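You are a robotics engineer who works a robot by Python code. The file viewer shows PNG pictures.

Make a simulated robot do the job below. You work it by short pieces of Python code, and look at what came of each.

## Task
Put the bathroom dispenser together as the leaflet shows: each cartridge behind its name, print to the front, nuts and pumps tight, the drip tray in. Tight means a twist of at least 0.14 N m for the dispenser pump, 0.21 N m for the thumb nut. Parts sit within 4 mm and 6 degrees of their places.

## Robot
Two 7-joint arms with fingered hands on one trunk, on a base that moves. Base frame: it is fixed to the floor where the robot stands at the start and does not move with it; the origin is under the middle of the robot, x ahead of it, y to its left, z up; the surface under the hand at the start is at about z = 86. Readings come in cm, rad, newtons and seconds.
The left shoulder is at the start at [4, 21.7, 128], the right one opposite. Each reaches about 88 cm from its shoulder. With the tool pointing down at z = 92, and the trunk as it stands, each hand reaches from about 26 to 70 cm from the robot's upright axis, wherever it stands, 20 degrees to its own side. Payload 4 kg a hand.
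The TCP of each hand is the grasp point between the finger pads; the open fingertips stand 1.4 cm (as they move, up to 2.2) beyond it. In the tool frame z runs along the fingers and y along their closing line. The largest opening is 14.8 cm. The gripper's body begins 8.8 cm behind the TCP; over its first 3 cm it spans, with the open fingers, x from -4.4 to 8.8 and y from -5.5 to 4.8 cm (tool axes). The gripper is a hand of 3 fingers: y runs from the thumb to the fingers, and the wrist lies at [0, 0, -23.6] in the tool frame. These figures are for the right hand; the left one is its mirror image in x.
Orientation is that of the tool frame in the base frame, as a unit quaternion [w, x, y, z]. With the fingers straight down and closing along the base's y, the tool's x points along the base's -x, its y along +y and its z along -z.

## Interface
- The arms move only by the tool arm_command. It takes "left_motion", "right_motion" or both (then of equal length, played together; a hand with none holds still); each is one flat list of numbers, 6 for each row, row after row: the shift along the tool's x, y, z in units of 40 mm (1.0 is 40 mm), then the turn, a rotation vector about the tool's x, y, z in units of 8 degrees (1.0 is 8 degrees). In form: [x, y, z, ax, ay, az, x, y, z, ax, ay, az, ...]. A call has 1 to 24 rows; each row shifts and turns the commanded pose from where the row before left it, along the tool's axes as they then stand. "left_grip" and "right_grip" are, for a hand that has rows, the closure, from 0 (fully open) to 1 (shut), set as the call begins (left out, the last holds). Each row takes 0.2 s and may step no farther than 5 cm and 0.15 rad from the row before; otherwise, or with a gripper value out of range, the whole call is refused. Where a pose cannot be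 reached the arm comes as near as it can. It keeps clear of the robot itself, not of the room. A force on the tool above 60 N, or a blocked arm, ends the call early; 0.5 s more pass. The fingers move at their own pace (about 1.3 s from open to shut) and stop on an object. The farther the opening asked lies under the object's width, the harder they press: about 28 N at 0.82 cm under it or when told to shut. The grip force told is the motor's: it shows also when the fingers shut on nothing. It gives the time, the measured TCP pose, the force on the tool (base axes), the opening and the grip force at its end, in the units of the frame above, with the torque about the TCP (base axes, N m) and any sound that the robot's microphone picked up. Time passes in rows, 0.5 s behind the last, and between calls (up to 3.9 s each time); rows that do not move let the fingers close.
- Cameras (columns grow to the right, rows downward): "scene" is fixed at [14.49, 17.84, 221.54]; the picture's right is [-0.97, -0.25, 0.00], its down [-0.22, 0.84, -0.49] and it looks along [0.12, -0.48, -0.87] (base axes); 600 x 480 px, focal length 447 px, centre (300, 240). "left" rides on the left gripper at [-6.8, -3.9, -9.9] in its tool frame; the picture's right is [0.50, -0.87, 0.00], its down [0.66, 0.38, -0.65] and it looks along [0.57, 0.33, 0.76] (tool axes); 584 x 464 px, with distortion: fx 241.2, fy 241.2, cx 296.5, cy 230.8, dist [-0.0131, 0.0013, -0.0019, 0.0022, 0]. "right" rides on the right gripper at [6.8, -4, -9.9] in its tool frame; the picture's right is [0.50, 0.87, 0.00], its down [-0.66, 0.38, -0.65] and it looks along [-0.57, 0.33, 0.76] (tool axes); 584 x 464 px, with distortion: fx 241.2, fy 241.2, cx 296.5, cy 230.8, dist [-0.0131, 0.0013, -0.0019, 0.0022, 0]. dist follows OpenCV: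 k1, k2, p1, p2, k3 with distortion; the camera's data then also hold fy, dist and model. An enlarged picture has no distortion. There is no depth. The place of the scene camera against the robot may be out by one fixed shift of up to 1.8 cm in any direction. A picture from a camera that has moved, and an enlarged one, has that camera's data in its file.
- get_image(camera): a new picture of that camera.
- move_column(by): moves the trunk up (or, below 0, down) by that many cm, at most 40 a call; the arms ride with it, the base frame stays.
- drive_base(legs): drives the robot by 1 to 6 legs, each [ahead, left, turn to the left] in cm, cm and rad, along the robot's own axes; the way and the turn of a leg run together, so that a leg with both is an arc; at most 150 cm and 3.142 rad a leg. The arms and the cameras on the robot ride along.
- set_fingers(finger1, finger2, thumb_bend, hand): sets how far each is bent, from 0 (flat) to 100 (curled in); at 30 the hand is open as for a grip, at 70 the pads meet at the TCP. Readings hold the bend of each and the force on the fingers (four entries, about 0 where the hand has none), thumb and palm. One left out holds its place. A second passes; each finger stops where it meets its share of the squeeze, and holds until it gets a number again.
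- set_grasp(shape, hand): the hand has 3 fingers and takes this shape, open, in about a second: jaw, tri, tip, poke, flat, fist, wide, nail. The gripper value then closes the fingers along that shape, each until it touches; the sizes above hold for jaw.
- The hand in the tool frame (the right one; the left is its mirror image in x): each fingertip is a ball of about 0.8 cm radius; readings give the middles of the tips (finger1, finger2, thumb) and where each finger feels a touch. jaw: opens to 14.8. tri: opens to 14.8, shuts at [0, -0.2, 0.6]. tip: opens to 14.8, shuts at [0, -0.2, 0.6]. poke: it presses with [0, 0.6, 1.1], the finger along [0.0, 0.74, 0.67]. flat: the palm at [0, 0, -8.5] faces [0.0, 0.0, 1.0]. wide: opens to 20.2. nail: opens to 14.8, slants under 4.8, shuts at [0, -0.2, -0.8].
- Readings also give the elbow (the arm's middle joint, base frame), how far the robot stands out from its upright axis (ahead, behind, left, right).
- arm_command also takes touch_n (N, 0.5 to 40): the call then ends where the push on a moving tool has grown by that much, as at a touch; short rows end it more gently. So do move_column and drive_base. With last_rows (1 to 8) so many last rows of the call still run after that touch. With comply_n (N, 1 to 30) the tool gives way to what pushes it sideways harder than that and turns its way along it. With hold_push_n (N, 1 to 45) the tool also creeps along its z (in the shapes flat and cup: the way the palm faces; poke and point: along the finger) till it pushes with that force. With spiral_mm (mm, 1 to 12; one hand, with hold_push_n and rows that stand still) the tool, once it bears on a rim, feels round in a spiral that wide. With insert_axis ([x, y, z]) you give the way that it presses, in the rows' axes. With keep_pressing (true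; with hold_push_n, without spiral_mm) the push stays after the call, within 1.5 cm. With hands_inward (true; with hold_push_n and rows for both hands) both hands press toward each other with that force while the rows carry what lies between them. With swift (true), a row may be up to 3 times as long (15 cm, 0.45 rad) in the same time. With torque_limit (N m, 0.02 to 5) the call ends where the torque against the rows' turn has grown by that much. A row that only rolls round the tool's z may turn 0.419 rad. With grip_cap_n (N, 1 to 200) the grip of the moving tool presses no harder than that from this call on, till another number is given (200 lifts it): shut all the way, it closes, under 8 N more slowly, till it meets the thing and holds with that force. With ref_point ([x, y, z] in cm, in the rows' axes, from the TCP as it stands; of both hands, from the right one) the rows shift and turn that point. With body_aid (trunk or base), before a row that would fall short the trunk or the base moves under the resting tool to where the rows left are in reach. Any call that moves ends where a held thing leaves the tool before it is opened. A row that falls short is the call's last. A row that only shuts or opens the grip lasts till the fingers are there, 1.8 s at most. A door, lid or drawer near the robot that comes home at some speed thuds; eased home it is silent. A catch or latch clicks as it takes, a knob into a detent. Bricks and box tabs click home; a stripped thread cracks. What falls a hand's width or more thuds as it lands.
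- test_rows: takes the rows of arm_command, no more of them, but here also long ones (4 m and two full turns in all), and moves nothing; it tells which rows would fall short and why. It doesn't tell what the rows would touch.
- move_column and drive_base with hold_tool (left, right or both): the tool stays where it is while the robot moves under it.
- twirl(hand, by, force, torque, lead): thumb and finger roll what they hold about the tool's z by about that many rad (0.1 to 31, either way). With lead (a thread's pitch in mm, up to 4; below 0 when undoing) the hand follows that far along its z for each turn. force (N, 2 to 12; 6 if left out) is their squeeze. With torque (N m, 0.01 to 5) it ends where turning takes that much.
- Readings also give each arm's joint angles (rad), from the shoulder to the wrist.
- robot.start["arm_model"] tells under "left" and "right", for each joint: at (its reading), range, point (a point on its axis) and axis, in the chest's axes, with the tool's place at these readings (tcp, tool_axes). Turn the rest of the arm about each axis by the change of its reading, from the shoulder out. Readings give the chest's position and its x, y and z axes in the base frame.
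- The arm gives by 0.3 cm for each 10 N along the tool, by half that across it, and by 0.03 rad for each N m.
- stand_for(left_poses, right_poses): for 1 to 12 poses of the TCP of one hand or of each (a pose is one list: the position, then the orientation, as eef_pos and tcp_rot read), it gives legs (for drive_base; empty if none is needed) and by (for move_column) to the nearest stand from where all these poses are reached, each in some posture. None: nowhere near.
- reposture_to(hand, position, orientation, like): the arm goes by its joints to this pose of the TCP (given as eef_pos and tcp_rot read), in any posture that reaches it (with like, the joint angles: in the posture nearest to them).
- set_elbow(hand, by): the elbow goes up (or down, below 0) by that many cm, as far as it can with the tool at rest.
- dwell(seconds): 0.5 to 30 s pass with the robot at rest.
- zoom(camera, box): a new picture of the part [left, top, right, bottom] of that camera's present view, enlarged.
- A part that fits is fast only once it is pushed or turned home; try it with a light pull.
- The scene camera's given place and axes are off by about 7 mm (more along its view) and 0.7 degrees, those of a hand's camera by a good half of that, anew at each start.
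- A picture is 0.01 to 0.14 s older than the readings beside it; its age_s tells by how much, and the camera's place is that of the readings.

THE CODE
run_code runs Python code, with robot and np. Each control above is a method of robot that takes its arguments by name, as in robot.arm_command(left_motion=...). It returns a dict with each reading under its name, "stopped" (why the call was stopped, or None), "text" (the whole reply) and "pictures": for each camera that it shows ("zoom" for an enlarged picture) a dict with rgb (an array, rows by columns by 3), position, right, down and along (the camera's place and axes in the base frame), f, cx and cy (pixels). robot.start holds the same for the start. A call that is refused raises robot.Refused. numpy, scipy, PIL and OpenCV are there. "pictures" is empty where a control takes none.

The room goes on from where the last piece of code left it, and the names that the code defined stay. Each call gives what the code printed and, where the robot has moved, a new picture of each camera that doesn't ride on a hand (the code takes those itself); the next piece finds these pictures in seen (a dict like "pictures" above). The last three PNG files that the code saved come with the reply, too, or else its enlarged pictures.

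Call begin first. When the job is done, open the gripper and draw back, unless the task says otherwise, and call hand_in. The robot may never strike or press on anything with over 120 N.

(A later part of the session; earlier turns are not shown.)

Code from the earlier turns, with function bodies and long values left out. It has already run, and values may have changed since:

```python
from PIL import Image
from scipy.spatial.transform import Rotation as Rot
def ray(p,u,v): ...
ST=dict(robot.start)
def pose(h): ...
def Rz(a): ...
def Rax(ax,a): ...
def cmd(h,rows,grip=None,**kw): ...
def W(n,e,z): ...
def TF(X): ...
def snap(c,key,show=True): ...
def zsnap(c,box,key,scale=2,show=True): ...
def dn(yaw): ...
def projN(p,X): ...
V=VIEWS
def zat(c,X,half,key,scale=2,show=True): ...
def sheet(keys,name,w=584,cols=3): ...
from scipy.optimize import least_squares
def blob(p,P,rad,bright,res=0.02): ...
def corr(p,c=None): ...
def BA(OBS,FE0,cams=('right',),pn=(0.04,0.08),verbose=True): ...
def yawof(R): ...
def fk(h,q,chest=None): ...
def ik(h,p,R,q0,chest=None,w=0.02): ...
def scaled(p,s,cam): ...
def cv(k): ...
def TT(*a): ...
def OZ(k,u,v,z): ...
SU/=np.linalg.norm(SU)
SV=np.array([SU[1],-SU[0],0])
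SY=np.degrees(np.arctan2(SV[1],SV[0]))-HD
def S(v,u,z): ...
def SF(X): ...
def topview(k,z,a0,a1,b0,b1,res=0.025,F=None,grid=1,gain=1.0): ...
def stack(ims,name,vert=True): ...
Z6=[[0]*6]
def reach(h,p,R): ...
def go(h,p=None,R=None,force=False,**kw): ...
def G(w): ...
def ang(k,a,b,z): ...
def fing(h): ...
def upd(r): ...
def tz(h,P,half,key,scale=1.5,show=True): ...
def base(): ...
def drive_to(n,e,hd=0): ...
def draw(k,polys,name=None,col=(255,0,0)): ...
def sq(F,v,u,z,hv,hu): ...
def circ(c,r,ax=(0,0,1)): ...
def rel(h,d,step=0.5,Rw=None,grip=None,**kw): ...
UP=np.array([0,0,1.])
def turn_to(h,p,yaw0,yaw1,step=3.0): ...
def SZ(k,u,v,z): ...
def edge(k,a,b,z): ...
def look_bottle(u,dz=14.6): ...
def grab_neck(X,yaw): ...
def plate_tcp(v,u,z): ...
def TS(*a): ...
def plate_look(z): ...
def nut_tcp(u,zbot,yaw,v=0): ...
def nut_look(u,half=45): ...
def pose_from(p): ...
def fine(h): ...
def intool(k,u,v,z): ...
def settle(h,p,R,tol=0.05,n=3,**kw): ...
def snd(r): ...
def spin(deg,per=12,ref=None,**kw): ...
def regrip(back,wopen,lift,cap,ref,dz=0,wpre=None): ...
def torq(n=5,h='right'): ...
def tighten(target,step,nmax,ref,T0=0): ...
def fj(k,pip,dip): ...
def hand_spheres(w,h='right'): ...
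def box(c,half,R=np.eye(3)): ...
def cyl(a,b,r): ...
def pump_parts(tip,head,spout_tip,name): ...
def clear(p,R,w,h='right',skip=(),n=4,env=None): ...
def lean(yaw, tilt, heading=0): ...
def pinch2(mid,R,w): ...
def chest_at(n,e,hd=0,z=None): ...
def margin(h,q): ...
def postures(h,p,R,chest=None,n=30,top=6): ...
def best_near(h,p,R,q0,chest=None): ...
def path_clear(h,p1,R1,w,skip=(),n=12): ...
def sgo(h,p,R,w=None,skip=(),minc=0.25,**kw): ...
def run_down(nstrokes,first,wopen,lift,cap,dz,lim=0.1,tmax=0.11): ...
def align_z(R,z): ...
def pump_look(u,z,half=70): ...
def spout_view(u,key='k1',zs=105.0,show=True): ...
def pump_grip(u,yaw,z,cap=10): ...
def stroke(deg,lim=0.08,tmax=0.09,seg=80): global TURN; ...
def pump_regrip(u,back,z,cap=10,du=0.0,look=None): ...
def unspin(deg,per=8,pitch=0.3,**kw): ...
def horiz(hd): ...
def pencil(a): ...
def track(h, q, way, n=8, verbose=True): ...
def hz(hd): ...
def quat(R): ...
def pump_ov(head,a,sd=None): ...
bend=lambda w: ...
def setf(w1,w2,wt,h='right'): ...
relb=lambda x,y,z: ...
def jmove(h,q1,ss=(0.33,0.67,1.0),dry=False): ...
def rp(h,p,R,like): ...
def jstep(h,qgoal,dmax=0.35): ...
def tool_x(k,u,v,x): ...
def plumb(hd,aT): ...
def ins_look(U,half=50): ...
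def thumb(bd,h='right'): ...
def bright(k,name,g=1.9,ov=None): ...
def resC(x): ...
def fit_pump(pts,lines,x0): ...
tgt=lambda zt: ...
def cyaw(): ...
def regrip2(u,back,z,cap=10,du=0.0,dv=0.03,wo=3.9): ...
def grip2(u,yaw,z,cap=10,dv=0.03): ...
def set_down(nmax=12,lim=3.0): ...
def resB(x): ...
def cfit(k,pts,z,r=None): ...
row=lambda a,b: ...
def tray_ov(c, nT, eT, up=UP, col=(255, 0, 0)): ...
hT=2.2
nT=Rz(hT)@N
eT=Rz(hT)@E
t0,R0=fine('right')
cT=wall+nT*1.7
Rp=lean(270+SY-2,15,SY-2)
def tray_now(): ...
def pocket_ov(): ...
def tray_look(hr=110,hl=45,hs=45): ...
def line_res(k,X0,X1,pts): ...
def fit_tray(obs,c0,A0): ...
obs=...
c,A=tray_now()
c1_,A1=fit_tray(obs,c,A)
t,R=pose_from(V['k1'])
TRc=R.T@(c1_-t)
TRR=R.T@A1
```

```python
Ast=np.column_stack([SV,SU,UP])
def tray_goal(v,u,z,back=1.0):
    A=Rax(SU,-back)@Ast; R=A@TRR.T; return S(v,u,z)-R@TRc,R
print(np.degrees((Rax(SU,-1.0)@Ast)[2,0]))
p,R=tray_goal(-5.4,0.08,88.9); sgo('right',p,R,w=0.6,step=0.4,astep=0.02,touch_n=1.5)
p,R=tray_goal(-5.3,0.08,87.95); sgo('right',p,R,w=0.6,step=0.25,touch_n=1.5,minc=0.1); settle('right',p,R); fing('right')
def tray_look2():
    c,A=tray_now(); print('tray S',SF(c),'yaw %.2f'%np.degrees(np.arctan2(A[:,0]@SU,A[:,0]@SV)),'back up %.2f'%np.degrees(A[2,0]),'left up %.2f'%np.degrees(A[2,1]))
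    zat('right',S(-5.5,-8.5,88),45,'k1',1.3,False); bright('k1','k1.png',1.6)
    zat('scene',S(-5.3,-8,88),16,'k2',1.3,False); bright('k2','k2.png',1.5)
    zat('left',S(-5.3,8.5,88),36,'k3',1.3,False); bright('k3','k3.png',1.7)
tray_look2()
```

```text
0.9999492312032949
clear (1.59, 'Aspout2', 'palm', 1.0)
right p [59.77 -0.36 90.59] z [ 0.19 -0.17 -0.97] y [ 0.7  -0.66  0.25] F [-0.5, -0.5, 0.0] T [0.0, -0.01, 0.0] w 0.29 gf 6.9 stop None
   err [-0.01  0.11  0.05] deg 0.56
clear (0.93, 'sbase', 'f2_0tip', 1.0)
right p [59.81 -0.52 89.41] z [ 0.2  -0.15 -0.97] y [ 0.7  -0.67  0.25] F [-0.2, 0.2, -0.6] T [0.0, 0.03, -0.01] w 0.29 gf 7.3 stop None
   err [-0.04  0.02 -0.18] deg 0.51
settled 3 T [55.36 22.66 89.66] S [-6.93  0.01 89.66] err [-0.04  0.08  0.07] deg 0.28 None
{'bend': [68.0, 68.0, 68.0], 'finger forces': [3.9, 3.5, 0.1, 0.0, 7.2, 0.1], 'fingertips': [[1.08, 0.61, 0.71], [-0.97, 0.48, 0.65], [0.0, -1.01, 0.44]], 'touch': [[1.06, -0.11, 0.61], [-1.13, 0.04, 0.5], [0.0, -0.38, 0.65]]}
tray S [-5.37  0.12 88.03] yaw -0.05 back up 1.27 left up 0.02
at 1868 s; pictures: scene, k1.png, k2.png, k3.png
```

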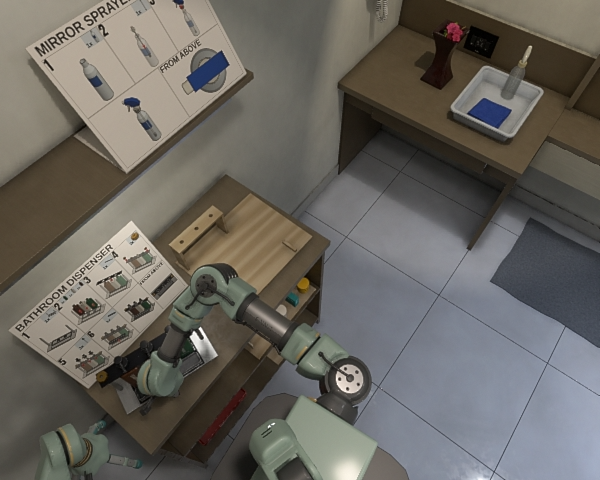

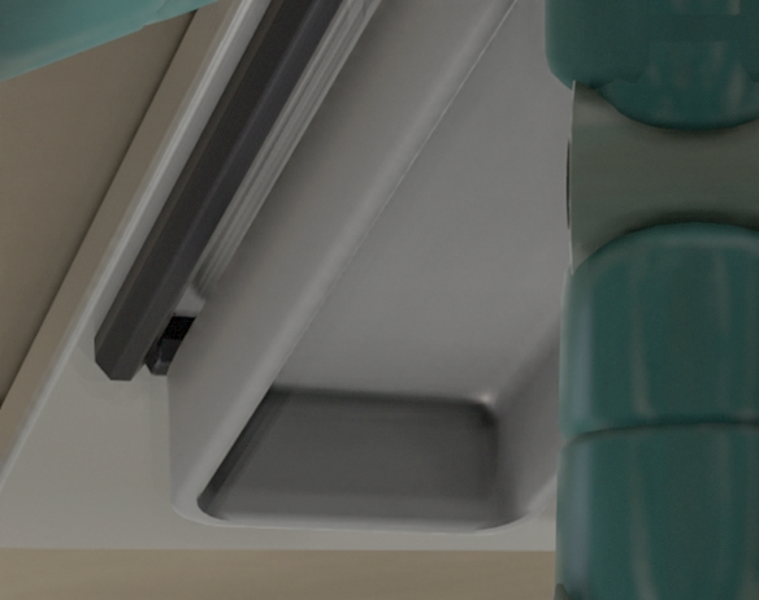

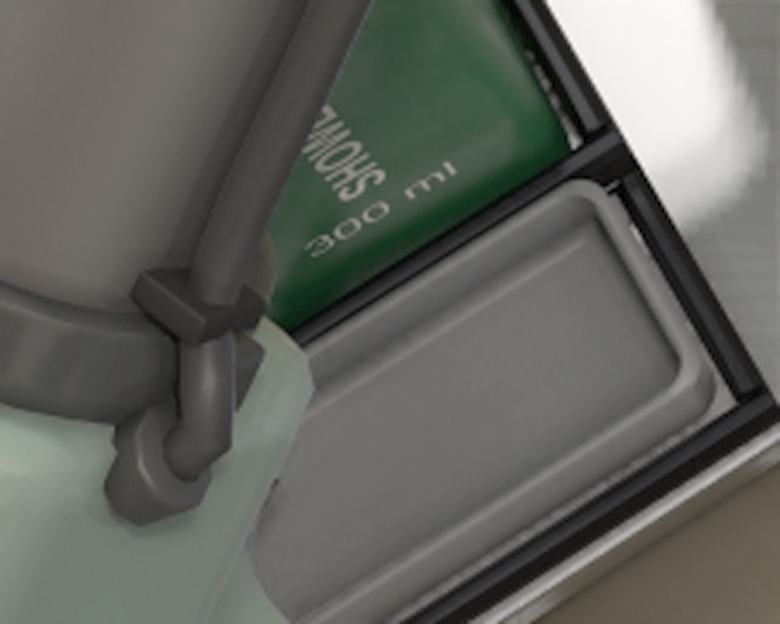

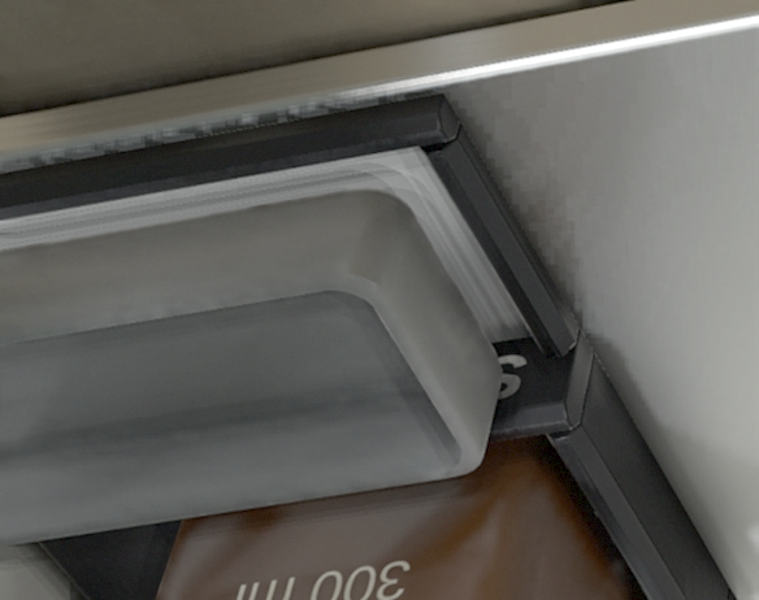

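```python
print('k3 tray left',[SZ('k3',*p,88.05)[:2] for p in [(430,240),(490,340)]],'rim',[SZ('k3',*p,87.5)[:2] for p in [(428,163),(525,330)]])
print('k3 tray front',[SZ('k3',*p,88.05)[:2] for p in [(20,247),(330,193)]],'rim',[SZ('k3',*p,87.5)[:2] for p in [(20,215),(400,150)]])
print('k2 tray right',[SZ('k2',*p,88.05)[:2] for p in [(645,255),(705,360)]],'rim',[SZ('k2',*p,87.0)[:2] for p in [(630,215),(735,390)]])
print('k1 tray front',[SZ('k1',*p,88.05)[:2] for p in [(195,320),(375,5)]],'rim',[SZ('k1',*p,87.5)[:2] for p in [(170,315),(340,5)]])
t,R=pose('right'); dv=R.T@(-UP*0.1+SV*0.012)/4
for i in range(12):
    r=cmd('right',[[*dv,0,0,0]]); T,F=torq(1); c,A=tray_now(); print(SF(c),F,T,ST['right_finger forces'],snd(r))
    if F[2]>0.7 or np.linalg.norm(F[:2])>1.5: break
fing('right')
tray_look2()
```

```text
k3 tray left [array([-6.2 , 10.02]), array([-4.33, 10.  ])] rim [array([-6.92, 10.19]), array([-3.82, 10.16])]
k3 tray front [array([-7.23,  5.22]), array([-7.22,  9.21])] rim [array([-7.24,  5.03]), array([-7.2 ,  9.95])]
k2 tray right [array([ -4.62, -10.  ]), array([-6.49, -9.99])] rim [array([ -3.58, -10.05]), array([ -6.75, -10.1 ])]
k1 tray front [array([-7.29, -8.56]), array([-7.28, -4.1 ])] rim [array([-7.25, -9.33]), array([-7.26, -4.75])]
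[-5.38  0.08 87.79] [ 0.22 -0.17 -0.22] [-0.05  0.02  0.01] [3.9, 3.4, 0.0, 0.0, 7.1, 0.0] []
[-5.41  0.23 87.66] [-0.01 -0.06 -0.55] [ 0.03 -0.04  0.  ] [4.0, 3.5, 0.0, 0.1, 7.2, 0.0] []
[-5.26  0.17 87.57] [ 0.27 -0.62 -0.07] [ 0.02  0.01 -0.02] [4.1, 4.1, 0.0, 0.0, 6.9, 0.1] []
[-5.25  0.02 87.49] [ 0.79 -0.83  0.09] [-0.01 -0.01  0.  ] [4.3, 4.0, 0.1, 0.0, 6.7, 0.0] []
[-5.19  0.04 87.47] [ 0.   -0.29 -0.28] [-0.01  0.02  0.  ] [4.0, 3.9, 0.0, 0.0, 6.8, 0.0] []
[-5.37  0.03 87.27] [-0.25 -0.04 -0.13] [0.01 0.02 0.01] [4.2, 3.5, 0.0, 0.1, 7.2, 0.0] []
[-5.37  0.07 87.24] [-0.3  0.1  0.4] [ 0.03  0.04 -0.01] [4.1, 3.6, 0.0, 0.0, 7.9, 0.1] []
[-5.34  0.17 87.28] [-2.96  2.07  2.21] [0.04 0.07 0.07] [0.5, 5.1, 0.1, 0.0, 7.4, 0.0] []
{'bend': [68.0, 68.0, 68.0], 'finger forces': [0.5, 5.1, 0.1, 0.0, 7.4, 0.0], 'fingertips': [[0.99, 0.68, 0.58], [-0.9, 0.6, 0.63], [-0.03, -0.9, 0.35]], 'touch': [[0.98, -0.1, 0.44], [-1.02, 0.09, 0.71], [0.2, -0.7, 0.97]]}
tray S [-5.34  0.17 87.28] yaw 0.16 back up 1.03 left up -0.06
at 1877 s; pictures: scene, k1.png, k2.png, k3.png
```

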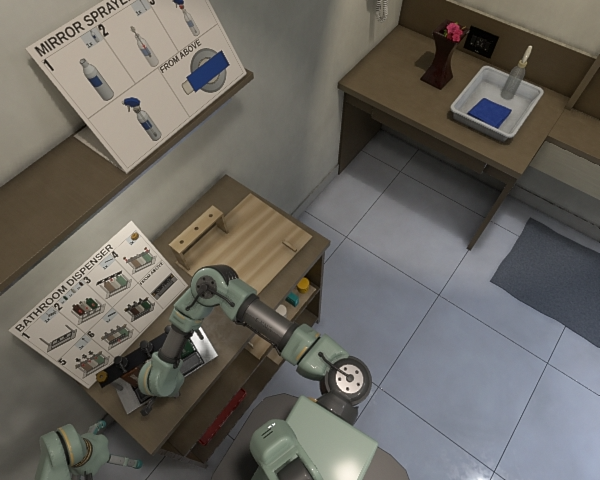

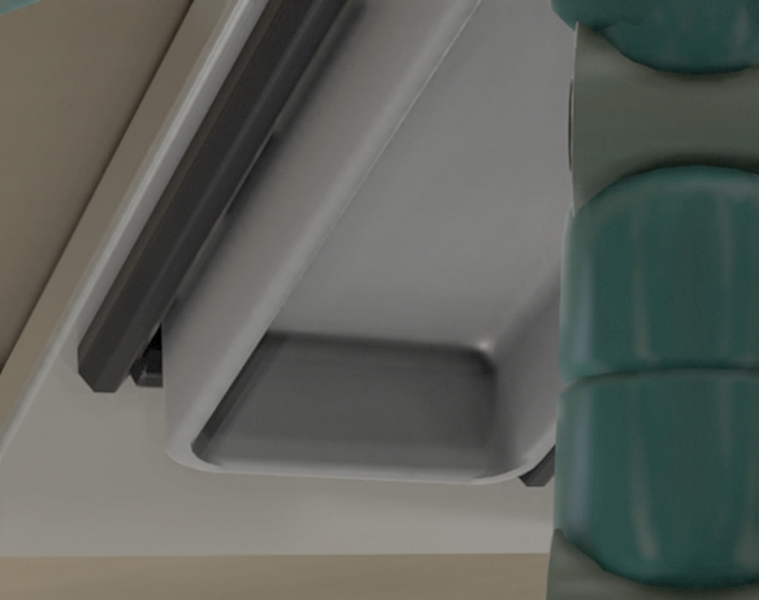

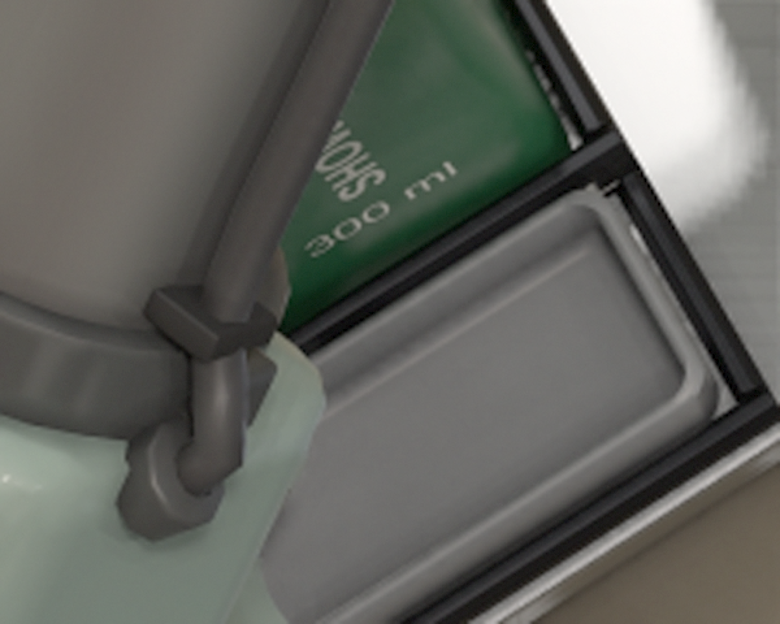

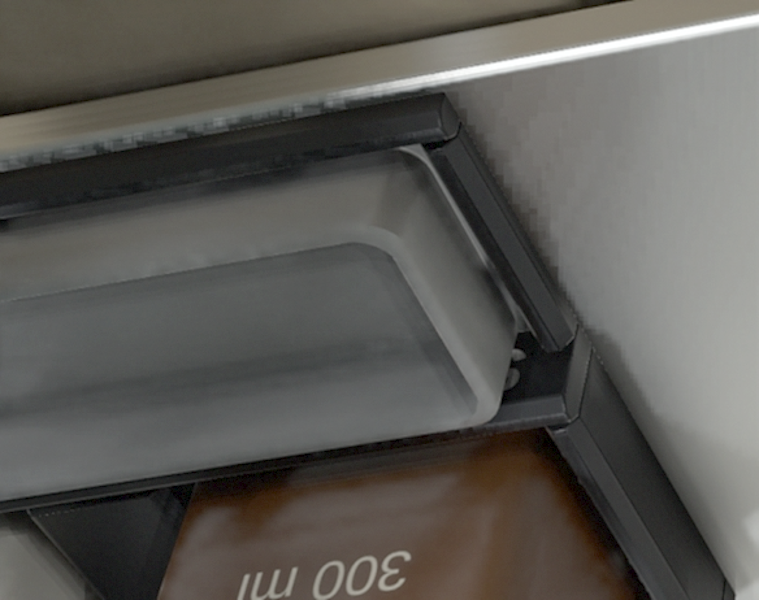

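```python
t,R=pose('right'); r=cmd('right',[[*(R.T@(UP*0.07)/4),0,0,0]])
r=upd(robot.set_fingers(finger1=65.5,finger2=65.5,thumb_bend=67.3,hand='right')); fing('right'); print(snd(r),torq(1))
r=rel('right',UP*0.5,step=0.15); fing('right'); print(snd(r))
r=upd(robot.set_fingers(thumb_bend=66,hand='right'))
r=rel('right',UP*2.0-SV*0.2,step=0.3,touch_n=2); fing('right'); print(snd(r))
r=rel('right',UP*2.5-SV*5,step=1.0,touch_n=3)
tray_look2()
```

```text
{'bend': [65.0, 65.0, 67.0], 'finger forces': [0.0, 0.0, 0.0, 0.0, 2.3, 0.0], 'fingertips': [[1.51, 0.83, 0.53], [-1.63, 0.92, 0.64], [0.05, -1.31, 0.61]], 'touch': [None, None, [0.02, -1.01, 1.24]]}
[] (array([ 0.  ,  0.01, -0.02]), array([-0.64,  0.55,  1.84]))
right S [-6.79  0.01 89.28] T [55.49 22.63 89.28] moved [-0.1   0.12  0.45] F [-0.4, -0.4, -0.8] stop None
{'bend': [65.0, 65.0, 67.0], 'finger forces': [0.1, 0.0, 0.1, 0.1, 0.1, 0.0], 'fingertips': [[1.5, 0.9, 0.66], [-1.53, 0.84, 0.59], [0.05, -1.27, 0.67]]}
[]
right S [-6.97  0.03 91.37] T [55.33 22.7  91.37] moved [-0.12  0.14  2.09] F [0.3, -0.2, 0.3] stop None
{'bend': [65.0, 65.0, 66.0], 'finger forces': [0.0, 0.0, 0.0, 0.0, 0.0, 0.0], 'fingertips': [[1.5, 0.9, 0.66], [-1.53, 0.84, 0.59], [0.0, -1.62, 0.6]]}
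[]
right S [-11.87  -0.06  93.91] T [50.64 24.15 93.91] moved [-3.76  3.15  2.54] F [0.3, -0.6, 1.4] stop None
tray S [-10.32   0.05  92.28] yaw -0.05 back up 1.30 left up -0.03
at 1886 s; pictures: scene, k1.png, k2.png, k3.png
```

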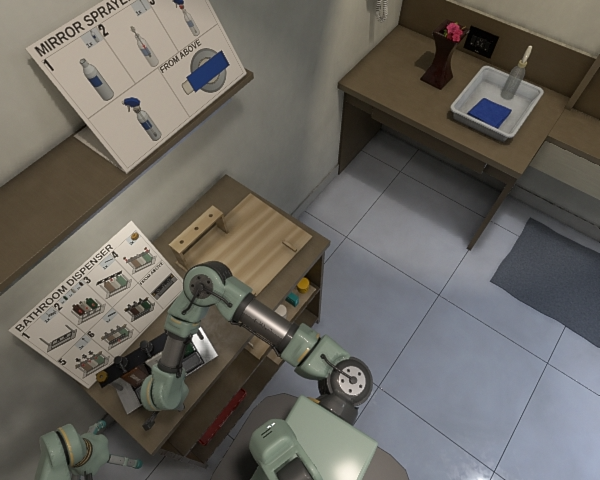

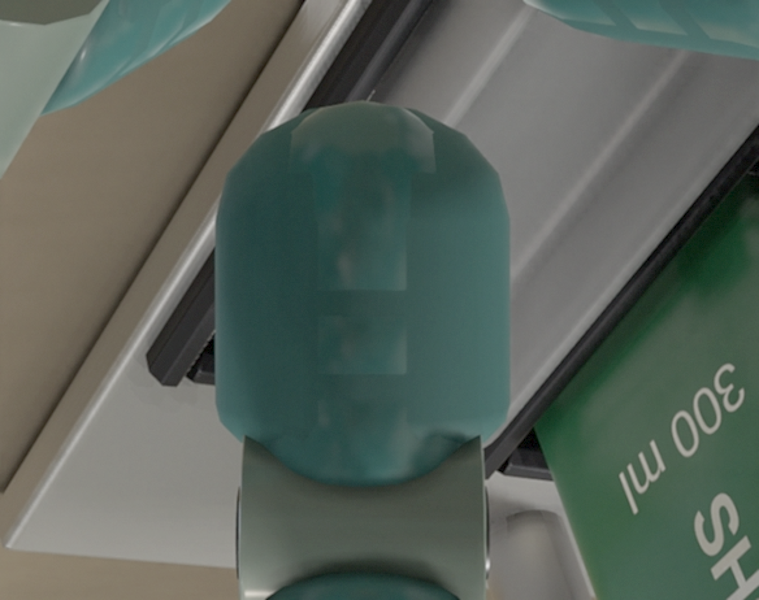

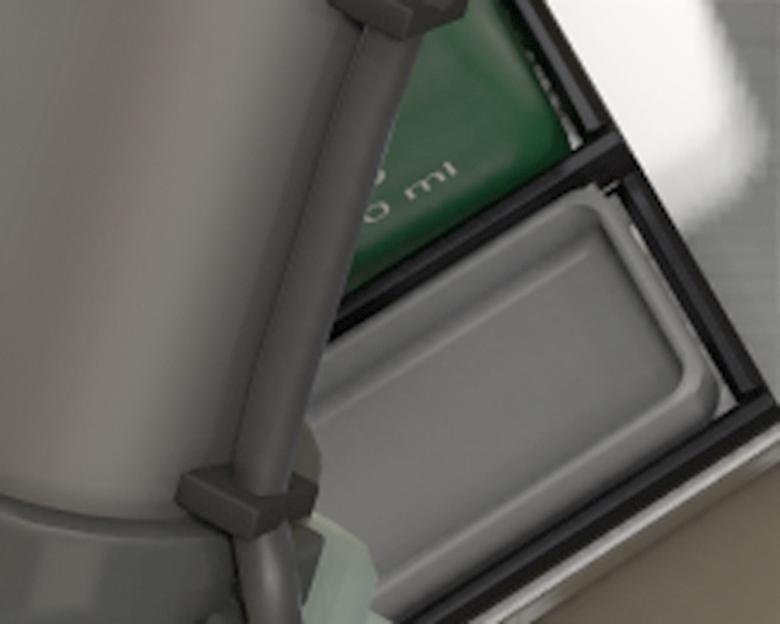

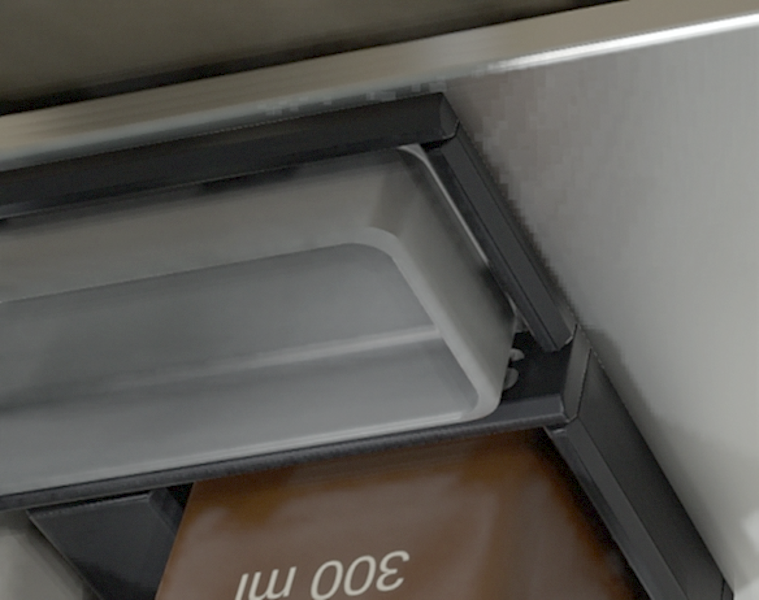

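```python
cmd('right',Z6*4,G(10))
sgo('right',S(-15,-8,96),lean(300,30,10),step=2.0)
zat('right',S(-5.3,-9,88),32,'q1',1.5,False); bright('q1','q1.png',1.7); print(SF(np.array(cv('q1')['position'])))
sgo('right',S(-13,-17,99),dn(372),step=2.0)
zat('right',S(-5.3,-9,88),36,'q2',1.5,False); bright('q2','q2.png',1.7); print(SF(np.array(cv('q2')['position'])))
zat('scene',S(-5.3,0,88),42,'q3',1.7,False); bright('q3','q3.png',1.4)
```

```text
clear (4.93, 'table', 'f2_0tip', 0.0)
right p [48.33 -1.21 96.11] z [ 0.49 -0.11 -0.87] y [0.87 0.15 0.47] F [-0.6, 0.2, 0.9] T [-0.04, 0.0, -0.02] w 9.94 gf 0.1 stop None
   err [-0.14 -0.    0.11] deg 0.28
[-26.13  -8.39 101.49]
clear (5.21, 'Cspout2', 'f1_2', 0.64)
right p [44.1  -9.37 98.97] z [-0.  0. -1.] y [0.18 0.98 0.  ] F [0.9, -0.2, 0.6] T [0.01, -0.01, 0.03] w 9.94 gf 0.0 stop None
   err [ 0.02 -0.06 -0.03] deg 0.42
[-16.73 -23.52 108.69]
at 1893 s; pictures: scene, q1.png, q2.png, q3.png
```

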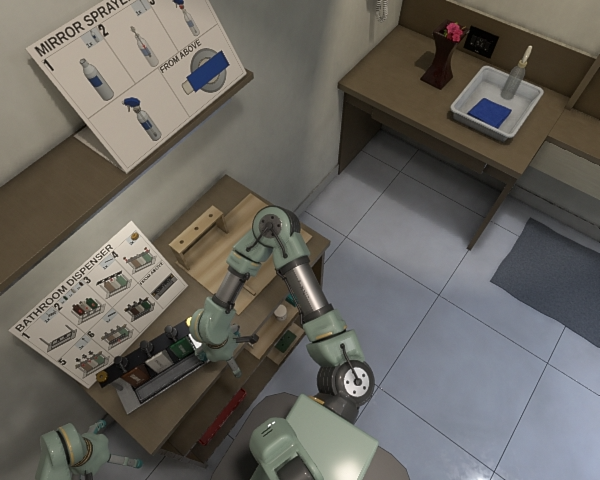

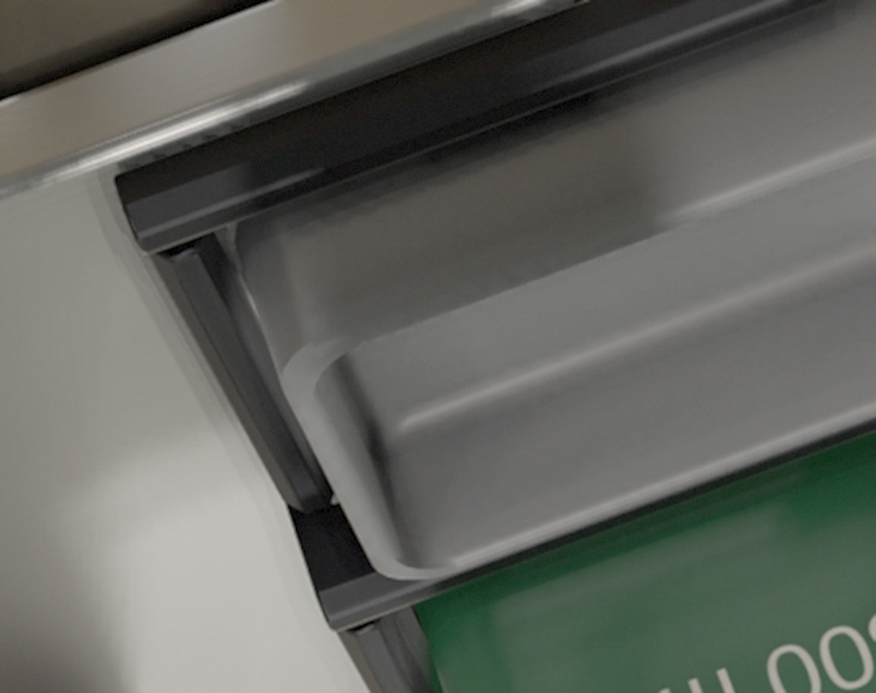

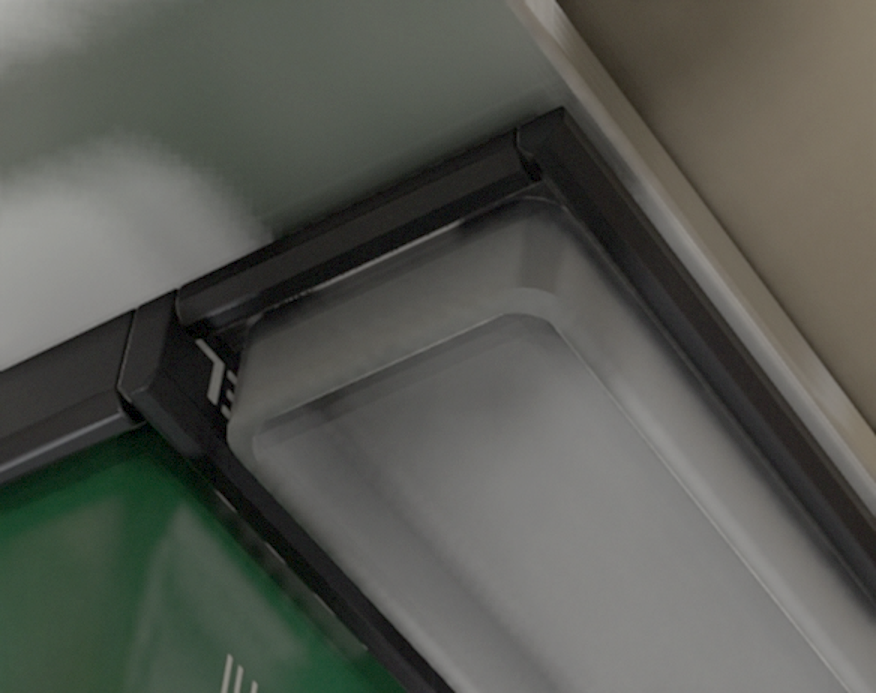

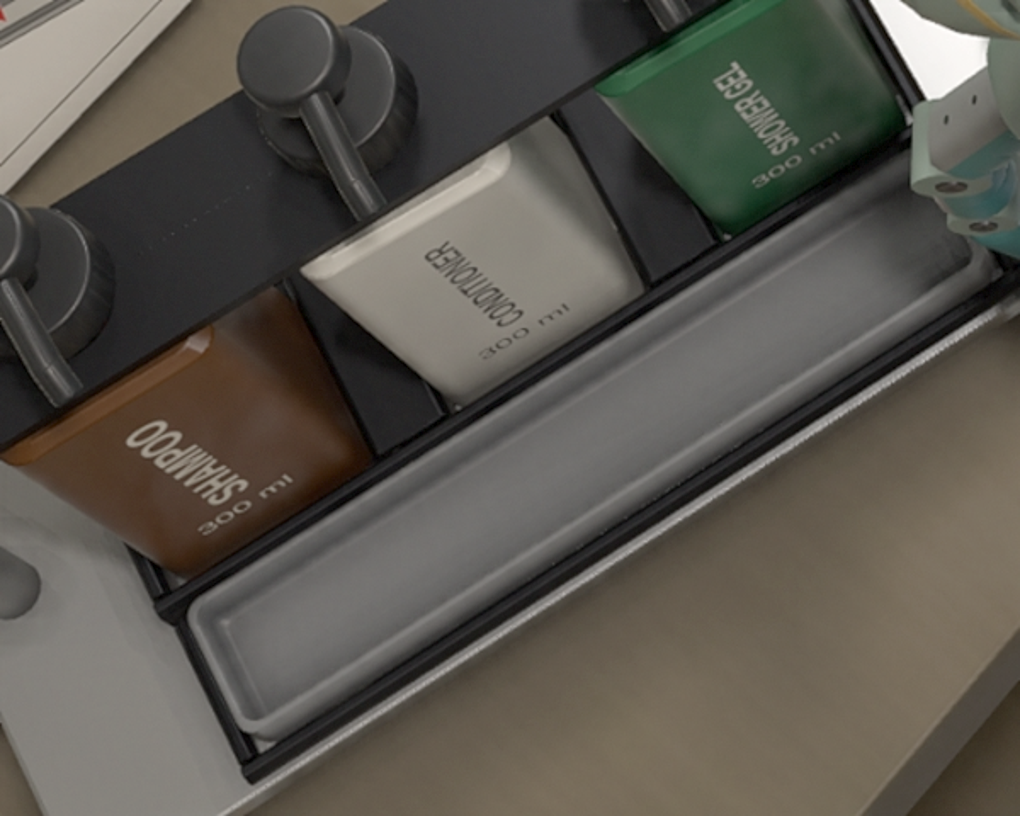

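```python
for nm,a,b_ in [('front rim foot',(116,178),(564,107)),('strip foot',(290,510),(175,290)),('strip top',(330,618),(122,392)),('tray front corner',(324,371),(537,315)),('tray back corner',(412,563),(254,441))]:
    print(nm,TS(('q1',*a),('q2',*b_)))
# the same rim height on the board, from the two earlier views
print('on the board',[TT(('t1r',*[float(x) for x in projN(cv('t1r'),np.array([W(n1,e1,88.2)]))[0][0]]),('t2r',*[float(x) for x in projN(cv('t2r'),np.array([W(n2,e2,88.2)]))[0][0]])) for n1,e1,n2,e2 in [(62.9,-33.97,63.08,-33.88),(59.55,-34.2,59.68,-34.08)]])
zat('left',S(-5.3,9,88),30,'q4',1.5,False)
def ov_tray(z): return tray_ov(S(-5.3,0.06,z),SV,SU)
draw('q1',ov_tray(87.0)+pocket_ov(),'_a.jpg'); draw('q4',ov_tray(87.0)+pocket_ov(),'_b.jpg')
g=lambda f: Image.fromarray((255*(np.asarray(Image.open(f))/255.)**(1/1.7)).astype(np.uint8))
stack([g('_a.jpg'),g('_b.jpg')],'k1.png',False)
```

```text
front rim foot (array([ -7.58, -10.55,  87.12]), array([0.04, 0.04]))
strip foot (array([ -3.26, -10.6 ,  87.37]), array([0.07, 0.07]))
strip top (array([ -2.77, -10.53,  88.28]), array([0.06, 0.06]))
tray front corner (array([-6.82, -9.67, 88.7 ]), array([0.04, 0.04]))
tray back corner (array([-3.72, -9.68, 88.64]), array([0.09, 0.09]))
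on the board [(array([ 62.98, -33.92,  88.24]), array([0.1, 0.1])), (array([ 59.61, -34.11,  88.27]), array([0.08, 0.08]))]
at 1893 s; pictures: k1.png
```

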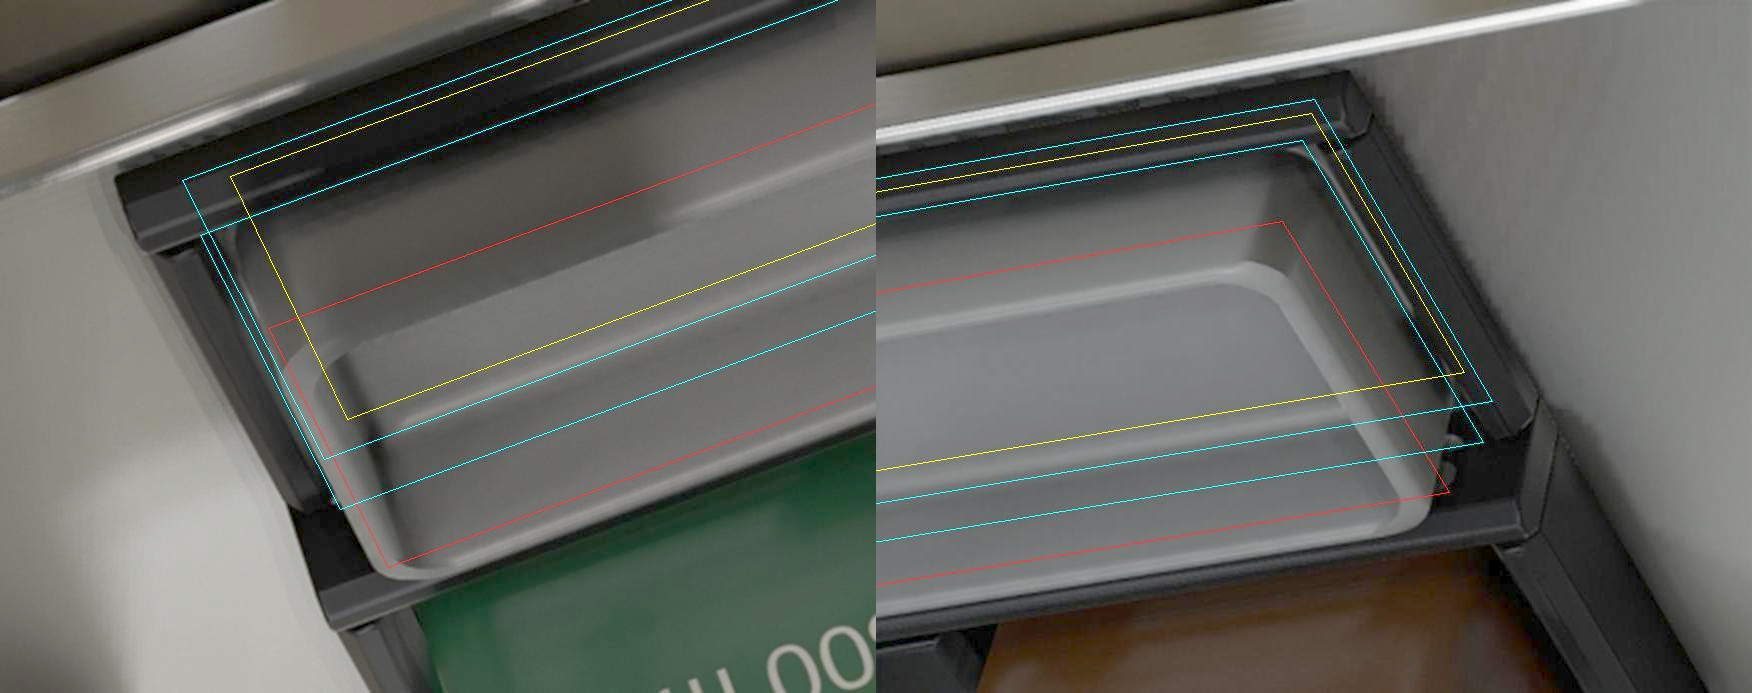

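```python
cmd('right',Z6*4,G(2.0))
Rk=lean(270+SY+8,25,SY+8); th=np.array([0,-1.8,0.6])
def probe(v,u,z0,nmax=12,lim=3.0):
    p=S(v,u,z0+0.9)-Rk@th
    sgo('right',p+UP*2.5,Rk,w=2.0,step=1.5); sgo('right',p,Rk,w=2.0,step=0.5,touch_n=2,minc=0.0)
    dv=Rk.T@(-UP*0.1)/4; zs=[]
    for i in range(nmax):
        r=cmd('right',[[*dv,0,0,0]]); T,F=torq(1); t,R=pose('right'); print(round(t[2],2),F,ST['right_finger forces'],snd(r))
        if F[2]>lim: break
    fing('right'); return t
sgo('right',S(-14,-6,96),Rk,step=2.0)
zsnap('left',[0,0,584,464],'_t',1,False)
zat('left',S(-5.3,9,88),30,'q4',1.5,False); box=None
t=probe(-7.05,0,89.2)
zat('left',S(-5.3,9,88),30,'q5',1.5,False)
rel('right',UP*2.5,step=0.5)
zat('left',S(-5.3,9,88),30,'q6',1.5,False)
t=probe(-6.0,-12.8,87.7)
rel('right',UP*4-SV*2,step=1.0)
for k in ('q5','q6'):
    draw(k,ov_tray(87.0)+pocket_ov(),'_%s.jpg'%k)
stack([g('_q5.jpg'),g('_q6.jpg')],'k1.png',False)
```

```text
clear (6.0, 'Cspout2', 'f1_2', 0.36)
right p [50.55 -0.16 95.83] z [ 0.35 -0.24 -0.9 ] y [ 0.76 -0.49  0.43] F [-0.5, 0.0, 0.0] T [0.01, -0.02, 0.04] w 1.97 gf 0.1 stop None
   err [ 0.01  0.19 -0.17] deg 0.56
clear (0.66, 'bottles', 'f1_1', 1.0)
right p [61.04 -1.09 94.1 ] z [ 0.36 -0.23 -0.91] y [ 0.76 -0.49  0.42] F [0.5, 1.0, 0.3] T [-0.01, -0.01, -0.01] w 1.97 gf 0.0 stop None
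   err [0.16 0.04 0.2 ] deg 0.28
clear (0.55, 'bottles', 'f1_1', 0.0)
right p [60.79 -1.14 91.49] z [ 0.36 -0.23 -0.91] y [ 0.76 -0.49  0.42] F [0.2, -0.1, -0.2] T [-0.02, -0.01, -0.01] w 1.97 gf 0.0 stop None
   err [-0.09 -0.01  0.09] deg 0.14
91.27 [-0.15 -0.38  0.1 ] [0.0, 0.0, 0.1, 0.0, 0.1, 0.0] []
91.23 [-0.26  0.1   0.43] [0.0, 0.0, 0.0, 0.0, 0.1, 0.0] []
91.11 [0.04 0.16 0.06] [0.0, 0.0, 0.0, 0.0, 0.0, 0.0] []
90.95 [-0.04  0.21 -0.19] [0.1, 0.0, 0.0, 0.1, 0.0, 0.1] []
90.92 [ 0.06 -0.12 -0.23] [0.0, 0.0, 0.0, 0.1, 0.0, 0.1] []
90.73 [-0.05 -0.12  0.12] [0.0, 0.0, 0.1, 0.0, 0.0, 0.0] []
90.84 [-0.19 -0.31  1.57] [0.0, 0.0, 0.0, 0.1, 2.0, 0.0] []
90.85 [-0.54 -0.04  3.32] [0.1, 0.1, 0.0, 0.0, 3.6, 0.0] []
{'bend': [65.0, 65.0, 64.0], 'finger forces': [0.1, 0.1, 0.0, 0.0, 3.6, 0.0], 'fingertips': [[1.46, 0.85, 0.64], [-1.52, 0.93, 0.64], [0.05, -1.84, 0.61]], 'touch': [None, None, [-0.08, -1.91, 1.46]]}
right S [-5.81  0.03 92.97] T [56.43 22.34 92.97] moved [-0.12  0.02  2.12] F [0.8, 0.3, 0.2] stop None
clear (0.15, 'bottles', 'f1_1', 0.55)
Traceback (most recent call last):
  File "code219", line 18, in <module>
    t=probe(-6.0,-12.8,87.7)
  File "code219", line 5, in probe
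    sgo('right',p+UP*2.5,Rk,w=2.0,step=1.5); sgo('right',p,Rk,w=2.0,step=0.5,touch_n=2,minc=0.0)
    ~~~^^^^^^^^^^^^^^^^^^^^^^^^^^^^^^^^^^^^
  File "code95", line 13, in sgo
    if c[0]<minc: raise RuntimeError('too close %s'%(c,))
                  ^^^^^^^^^^^^^^^^^^^^^^^^^^^^^^^^^^^^^^^
RuntimeError: too close (0.15, 'bottles', 'f1_1', 0.55)
at 1913 s; pictures: scene, 2750_zoom.png, 2771_zoom.png, 2774_zoom.png
```

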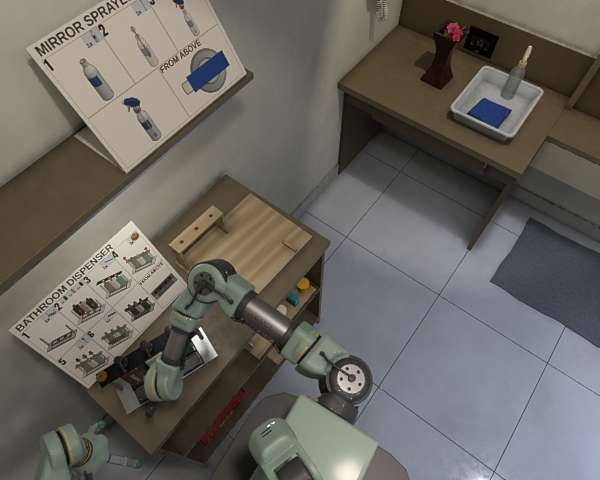

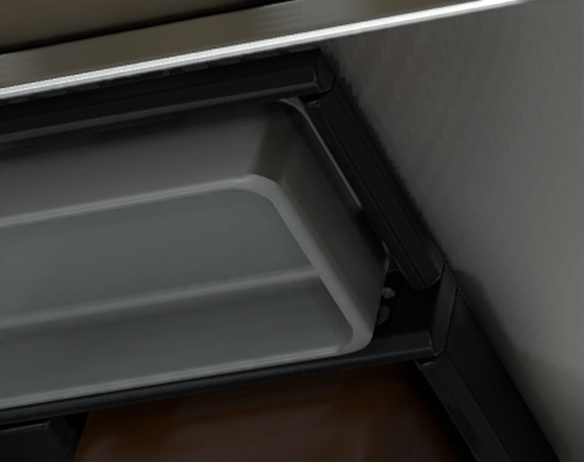

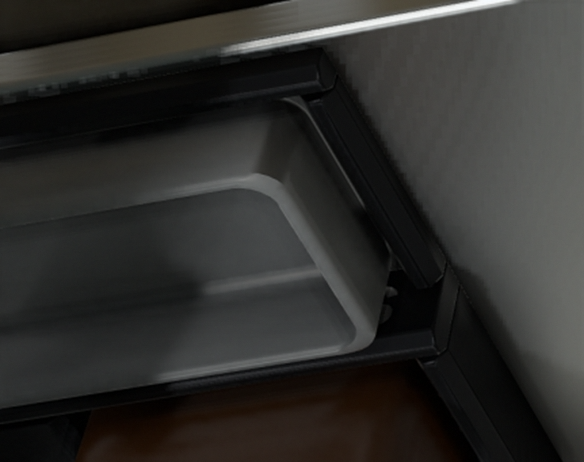

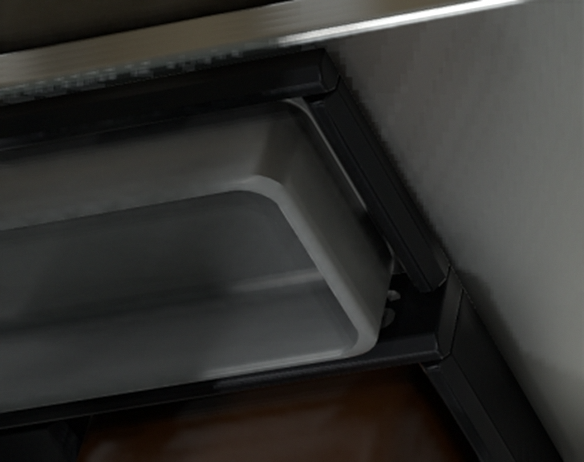

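```python
rel('right',-SV*4+UP*0.5,step=1.0)
p=S(-6.8,-12.8,88.5)-Rk@th
sgo('right',p+UP*3-SV*3.5,Rk,w=2.0,step=1.5)
t=probe(-6.8,-12.8,87.6,lim=2.0)
tt=np.array(ST['right_touch'][2]); t,R=fine('right'); print('contact',SF(t+R@tt))
rel('right',UP*4-SV*4,step=1.0)
```

```text
right S [-9.71 -0.11 93.47] T [52.68 23.42 93.47] moved [-3.04  2.45  0.5 ] F [0.8, -1.0, 0.6] stop None
clear (4.26, 'bottles', 'f1_1', 0.55)
right p [50.14 -8.56 92.94] z [ 0.36 -0.23 -0.91] y [ 0.76 -0.49  0.42] F [-0.9, 0.6, 0.1] T [0.02, -0.01, 0.01] w 1.86 gf 0.0 stop None
   err [0.11 0.1  0.14] deg 0.34
clear (1.23, 'bottles', 'f0_1', 1.0)
right p [ 52.55 -11.08  92.18] z [ 0.35 -0.23 -0.91] y [ 0.76 -0.5   0.42] F [-0.2, 0.2, -0.1] T [0.02, 0.0, -0.04] w 1.86 gf 0.0 stop None
   err [-0.12 -0.12 -0.12] deg 0.22
clear (0.7, 'sbase', 'f2_0tip', 1.0)
right p [ 52.68 -10.84  89.92] z [ 0.35 -0.24 -0.91] y [ 0.76 -0.49  0.43] F [-0.6, 0.7, 0.5] T [0.02, 0.0, 0.03] w 1.86 gf 0.1 stop None
   err [0.01 0.12 0.12] deg 0.43
89.82 [0.2  0.47 0.01] [0.0, 0.1, 0.0, 0.1, 0.0, 0.1] []
89.65 [-0.12 -0.35  0.23] [0.0, 0.1, 0.0, 0.0, 0.0, 0.1] []
89.71 [-0.03  0.11  0.14] [0.1, 0.1, 0.0, 0.0, 0.1, 0.0] []
89.45 [ 0.17 -0.08  0.24] [0.0, 0.1, 0.1, 0.0, 0.0, 0.1] []
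89.46 [-0.3  -0.02  0.02] [0.0, 0.0, 0.1, 0.0, 0.1, 0.0] []
89.36 [ 0.09 -0.12  0.17] [0.0, 0.1, 0.1, 0.0, 0.0, 0.0] []
89.11 [0.08 0.22 0.54] [0.0, 0.0, 0.0, 0.1, 0.3, 0.0] []
89.21 [ 0.19  0.09 -0.1 ] [0.1, 0.1, 0.1, 0.0, 0.0, 0.0] []
89.04 [-0.81  0.58  3.19] [0.0, 0.0, 0.0, 0.1, 2.9, 0.0] []
{'bend': [65.0, 65.0, 65.0], 'finger forces': [0.0, 0.0, 0.0, 0.1, 2.9, 0.0], 'fingertips': [[1.46, 0.85, 0.64], [-1.52, 0.93, 0.64], [-0.04, -1.67, 0.55]], 'touch': [None, None, [0.24, -1.75, 1.5]]}
contact [ -6.59 -12.45  87.1 ]
right S [ -9.29 -12.54  92.99] T [49.18 11.49 92.99] moved [-2.78  2.41  3.79] F [0.2, 0.5, -0.8] stop None
at 1932 s; pictures: scene
```

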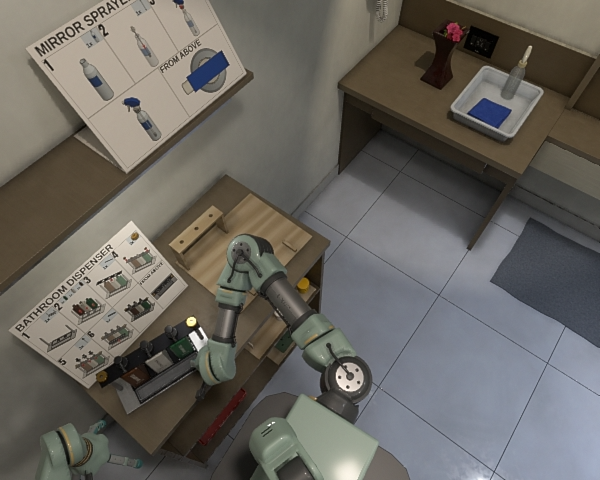

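```python
def wall_h(k,top,bot,zt=88.69):
    X=S(*SZ(k,*top,zt)); o,d=ray(cv(k),*bot)
    # nearest point of the ray to the vertical through X
    s=((X-o)[:2]@d[:2])/(d[:2]@d[:2]); Y=o+d*s; return SF(X),round(Y[2],2),round(float(np.linalg.norm((Y-X)[:2])),2)
print(wall_h('q2',(527,288),(538,198)))
print(wall_h('q2',(400,337),(420,243)))
print(wall_h('q4',(1262-876,263),(1290-876,148)))
print(wall_h('q4',(1360-876,385),(1392-876,272)))
zat('left',S(-6,9.8,87.8),16,'k1',1.5,False); bright('k1','k1.png',2.0)
bright('q2','q2.png',2.1)
```

```text
(array([-6.87, -9.93, 88.69]), np.float64(87.39), 0.03)
(array([ -5.57, -10.01,  88.69]), np.float64(87.33), 0.07)
(array([-6.99,  9.87, 88.69]), np.float64(87.35), 0.05)
(array([-5.34, 10.05, 88.69]), np.float64(87.35), 0.02)
at 1932 s; pictures: k1.png, q2.png
```

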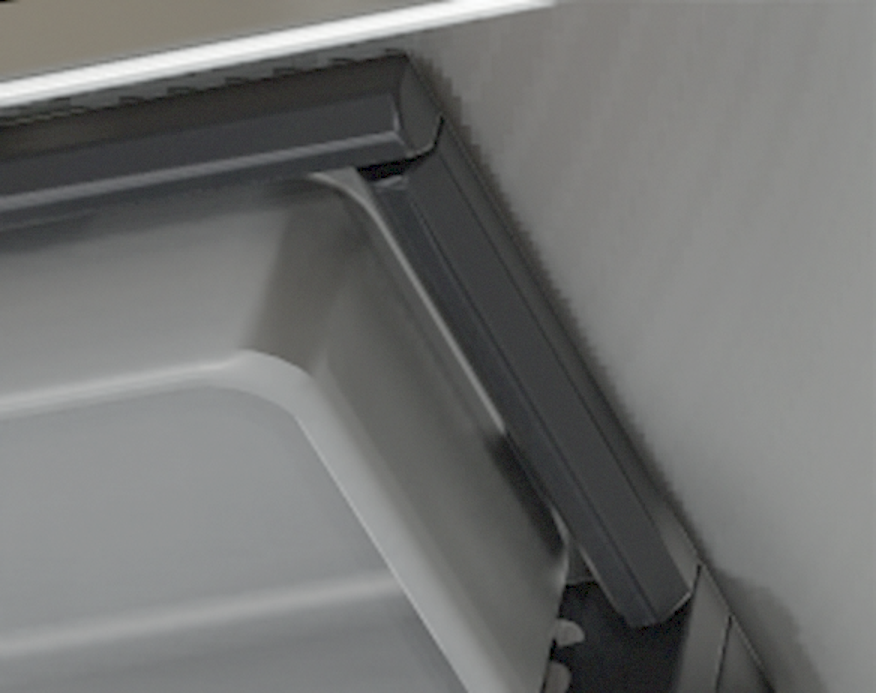

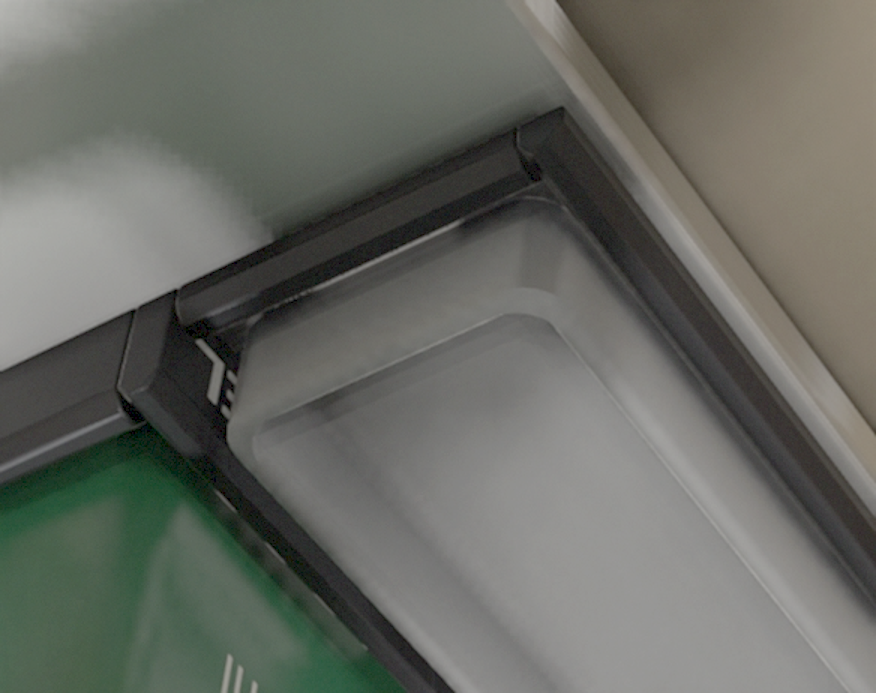

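```python
sgo('right',S(-17,-10,104),lean(285,15,0),step=2.5)
cmd('right',Z6*5,0.0,grip_cap_n=200)
sgo('left',W(46,47,112),dn(190),step=3)
drive_to(-6,18,4)
b=base()
t,R=pose('right'); print(TF(t),TF(pose('left')[0]))
go('right',W(40,10,112),lean(282,35,15),step=2.5)
zat('right',S(-2,0,96),95,'f1',1.6,False); bright('f1','_f.jpg',1.5); Image.open('_f.jpg').rotate(150,expand=False).save('f1.png')
zat('scene',S(-2,0,96),62,'f2',1.7,False); bright('f2','f2.png',1.4)
zat('scene',W(80,18,96),105,'f3',1.7,False); bright('f3','f3.png',1.2)
print(ST['right_grip_width'],ST['left_grip_width'],ST['right_force'],ST['left_force'])
```

```text
clear (4.7, 'sbase', 'f2_0tip', 0.0)
right p [ 45.6   -1.24 104.07] z [ 0.24 -0.1  -0.96] y [ 0.96 -0.12  0.25] F [-0.1, 1.2, 0.1] T [0.0, -0.01, 0.01] w 1.88 gf 0.0 stop None
   err [-0.05  0.17  0.07] deg 0.28
clear (8.44, 'plate', 'f1_0tip', 0.0)
left p [ 60.92  25.79 112.12] z [ 0. -0. -1.] y [-0.22 -0.98 -0.  ] F [-0.2, 0.0, 0.1] T [0.04, 0.05, -0.01] w 14.81 gf 0.1 stop None
   err [0.35 0.18 0.12] deg 0.23
base [-6.27 18.09  3.85] None [52.2, 27.6, 52.7, 40.8]
[ 31.25  11.61 104.24] [ 36.07  42.23 111.95]
right p [ 40.75  -6.33 111.85] z [ 0.57 -0.08 -0.82] y [ 0.8  -0.16  0.57] F [0.3, 0.0, 0.8] T [-0.01, 0.0, 0.03] w 14.74 gf 0.1 stop None
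   err [-0.01 -0.12 -0.15] deg 0.22
14.74 14.81 [0.3, 0.0, 0.8] [-0.3, 0.4, 0.0]
at 1942 s; pictures: scene, f1.png, f2.png, f3.png
```

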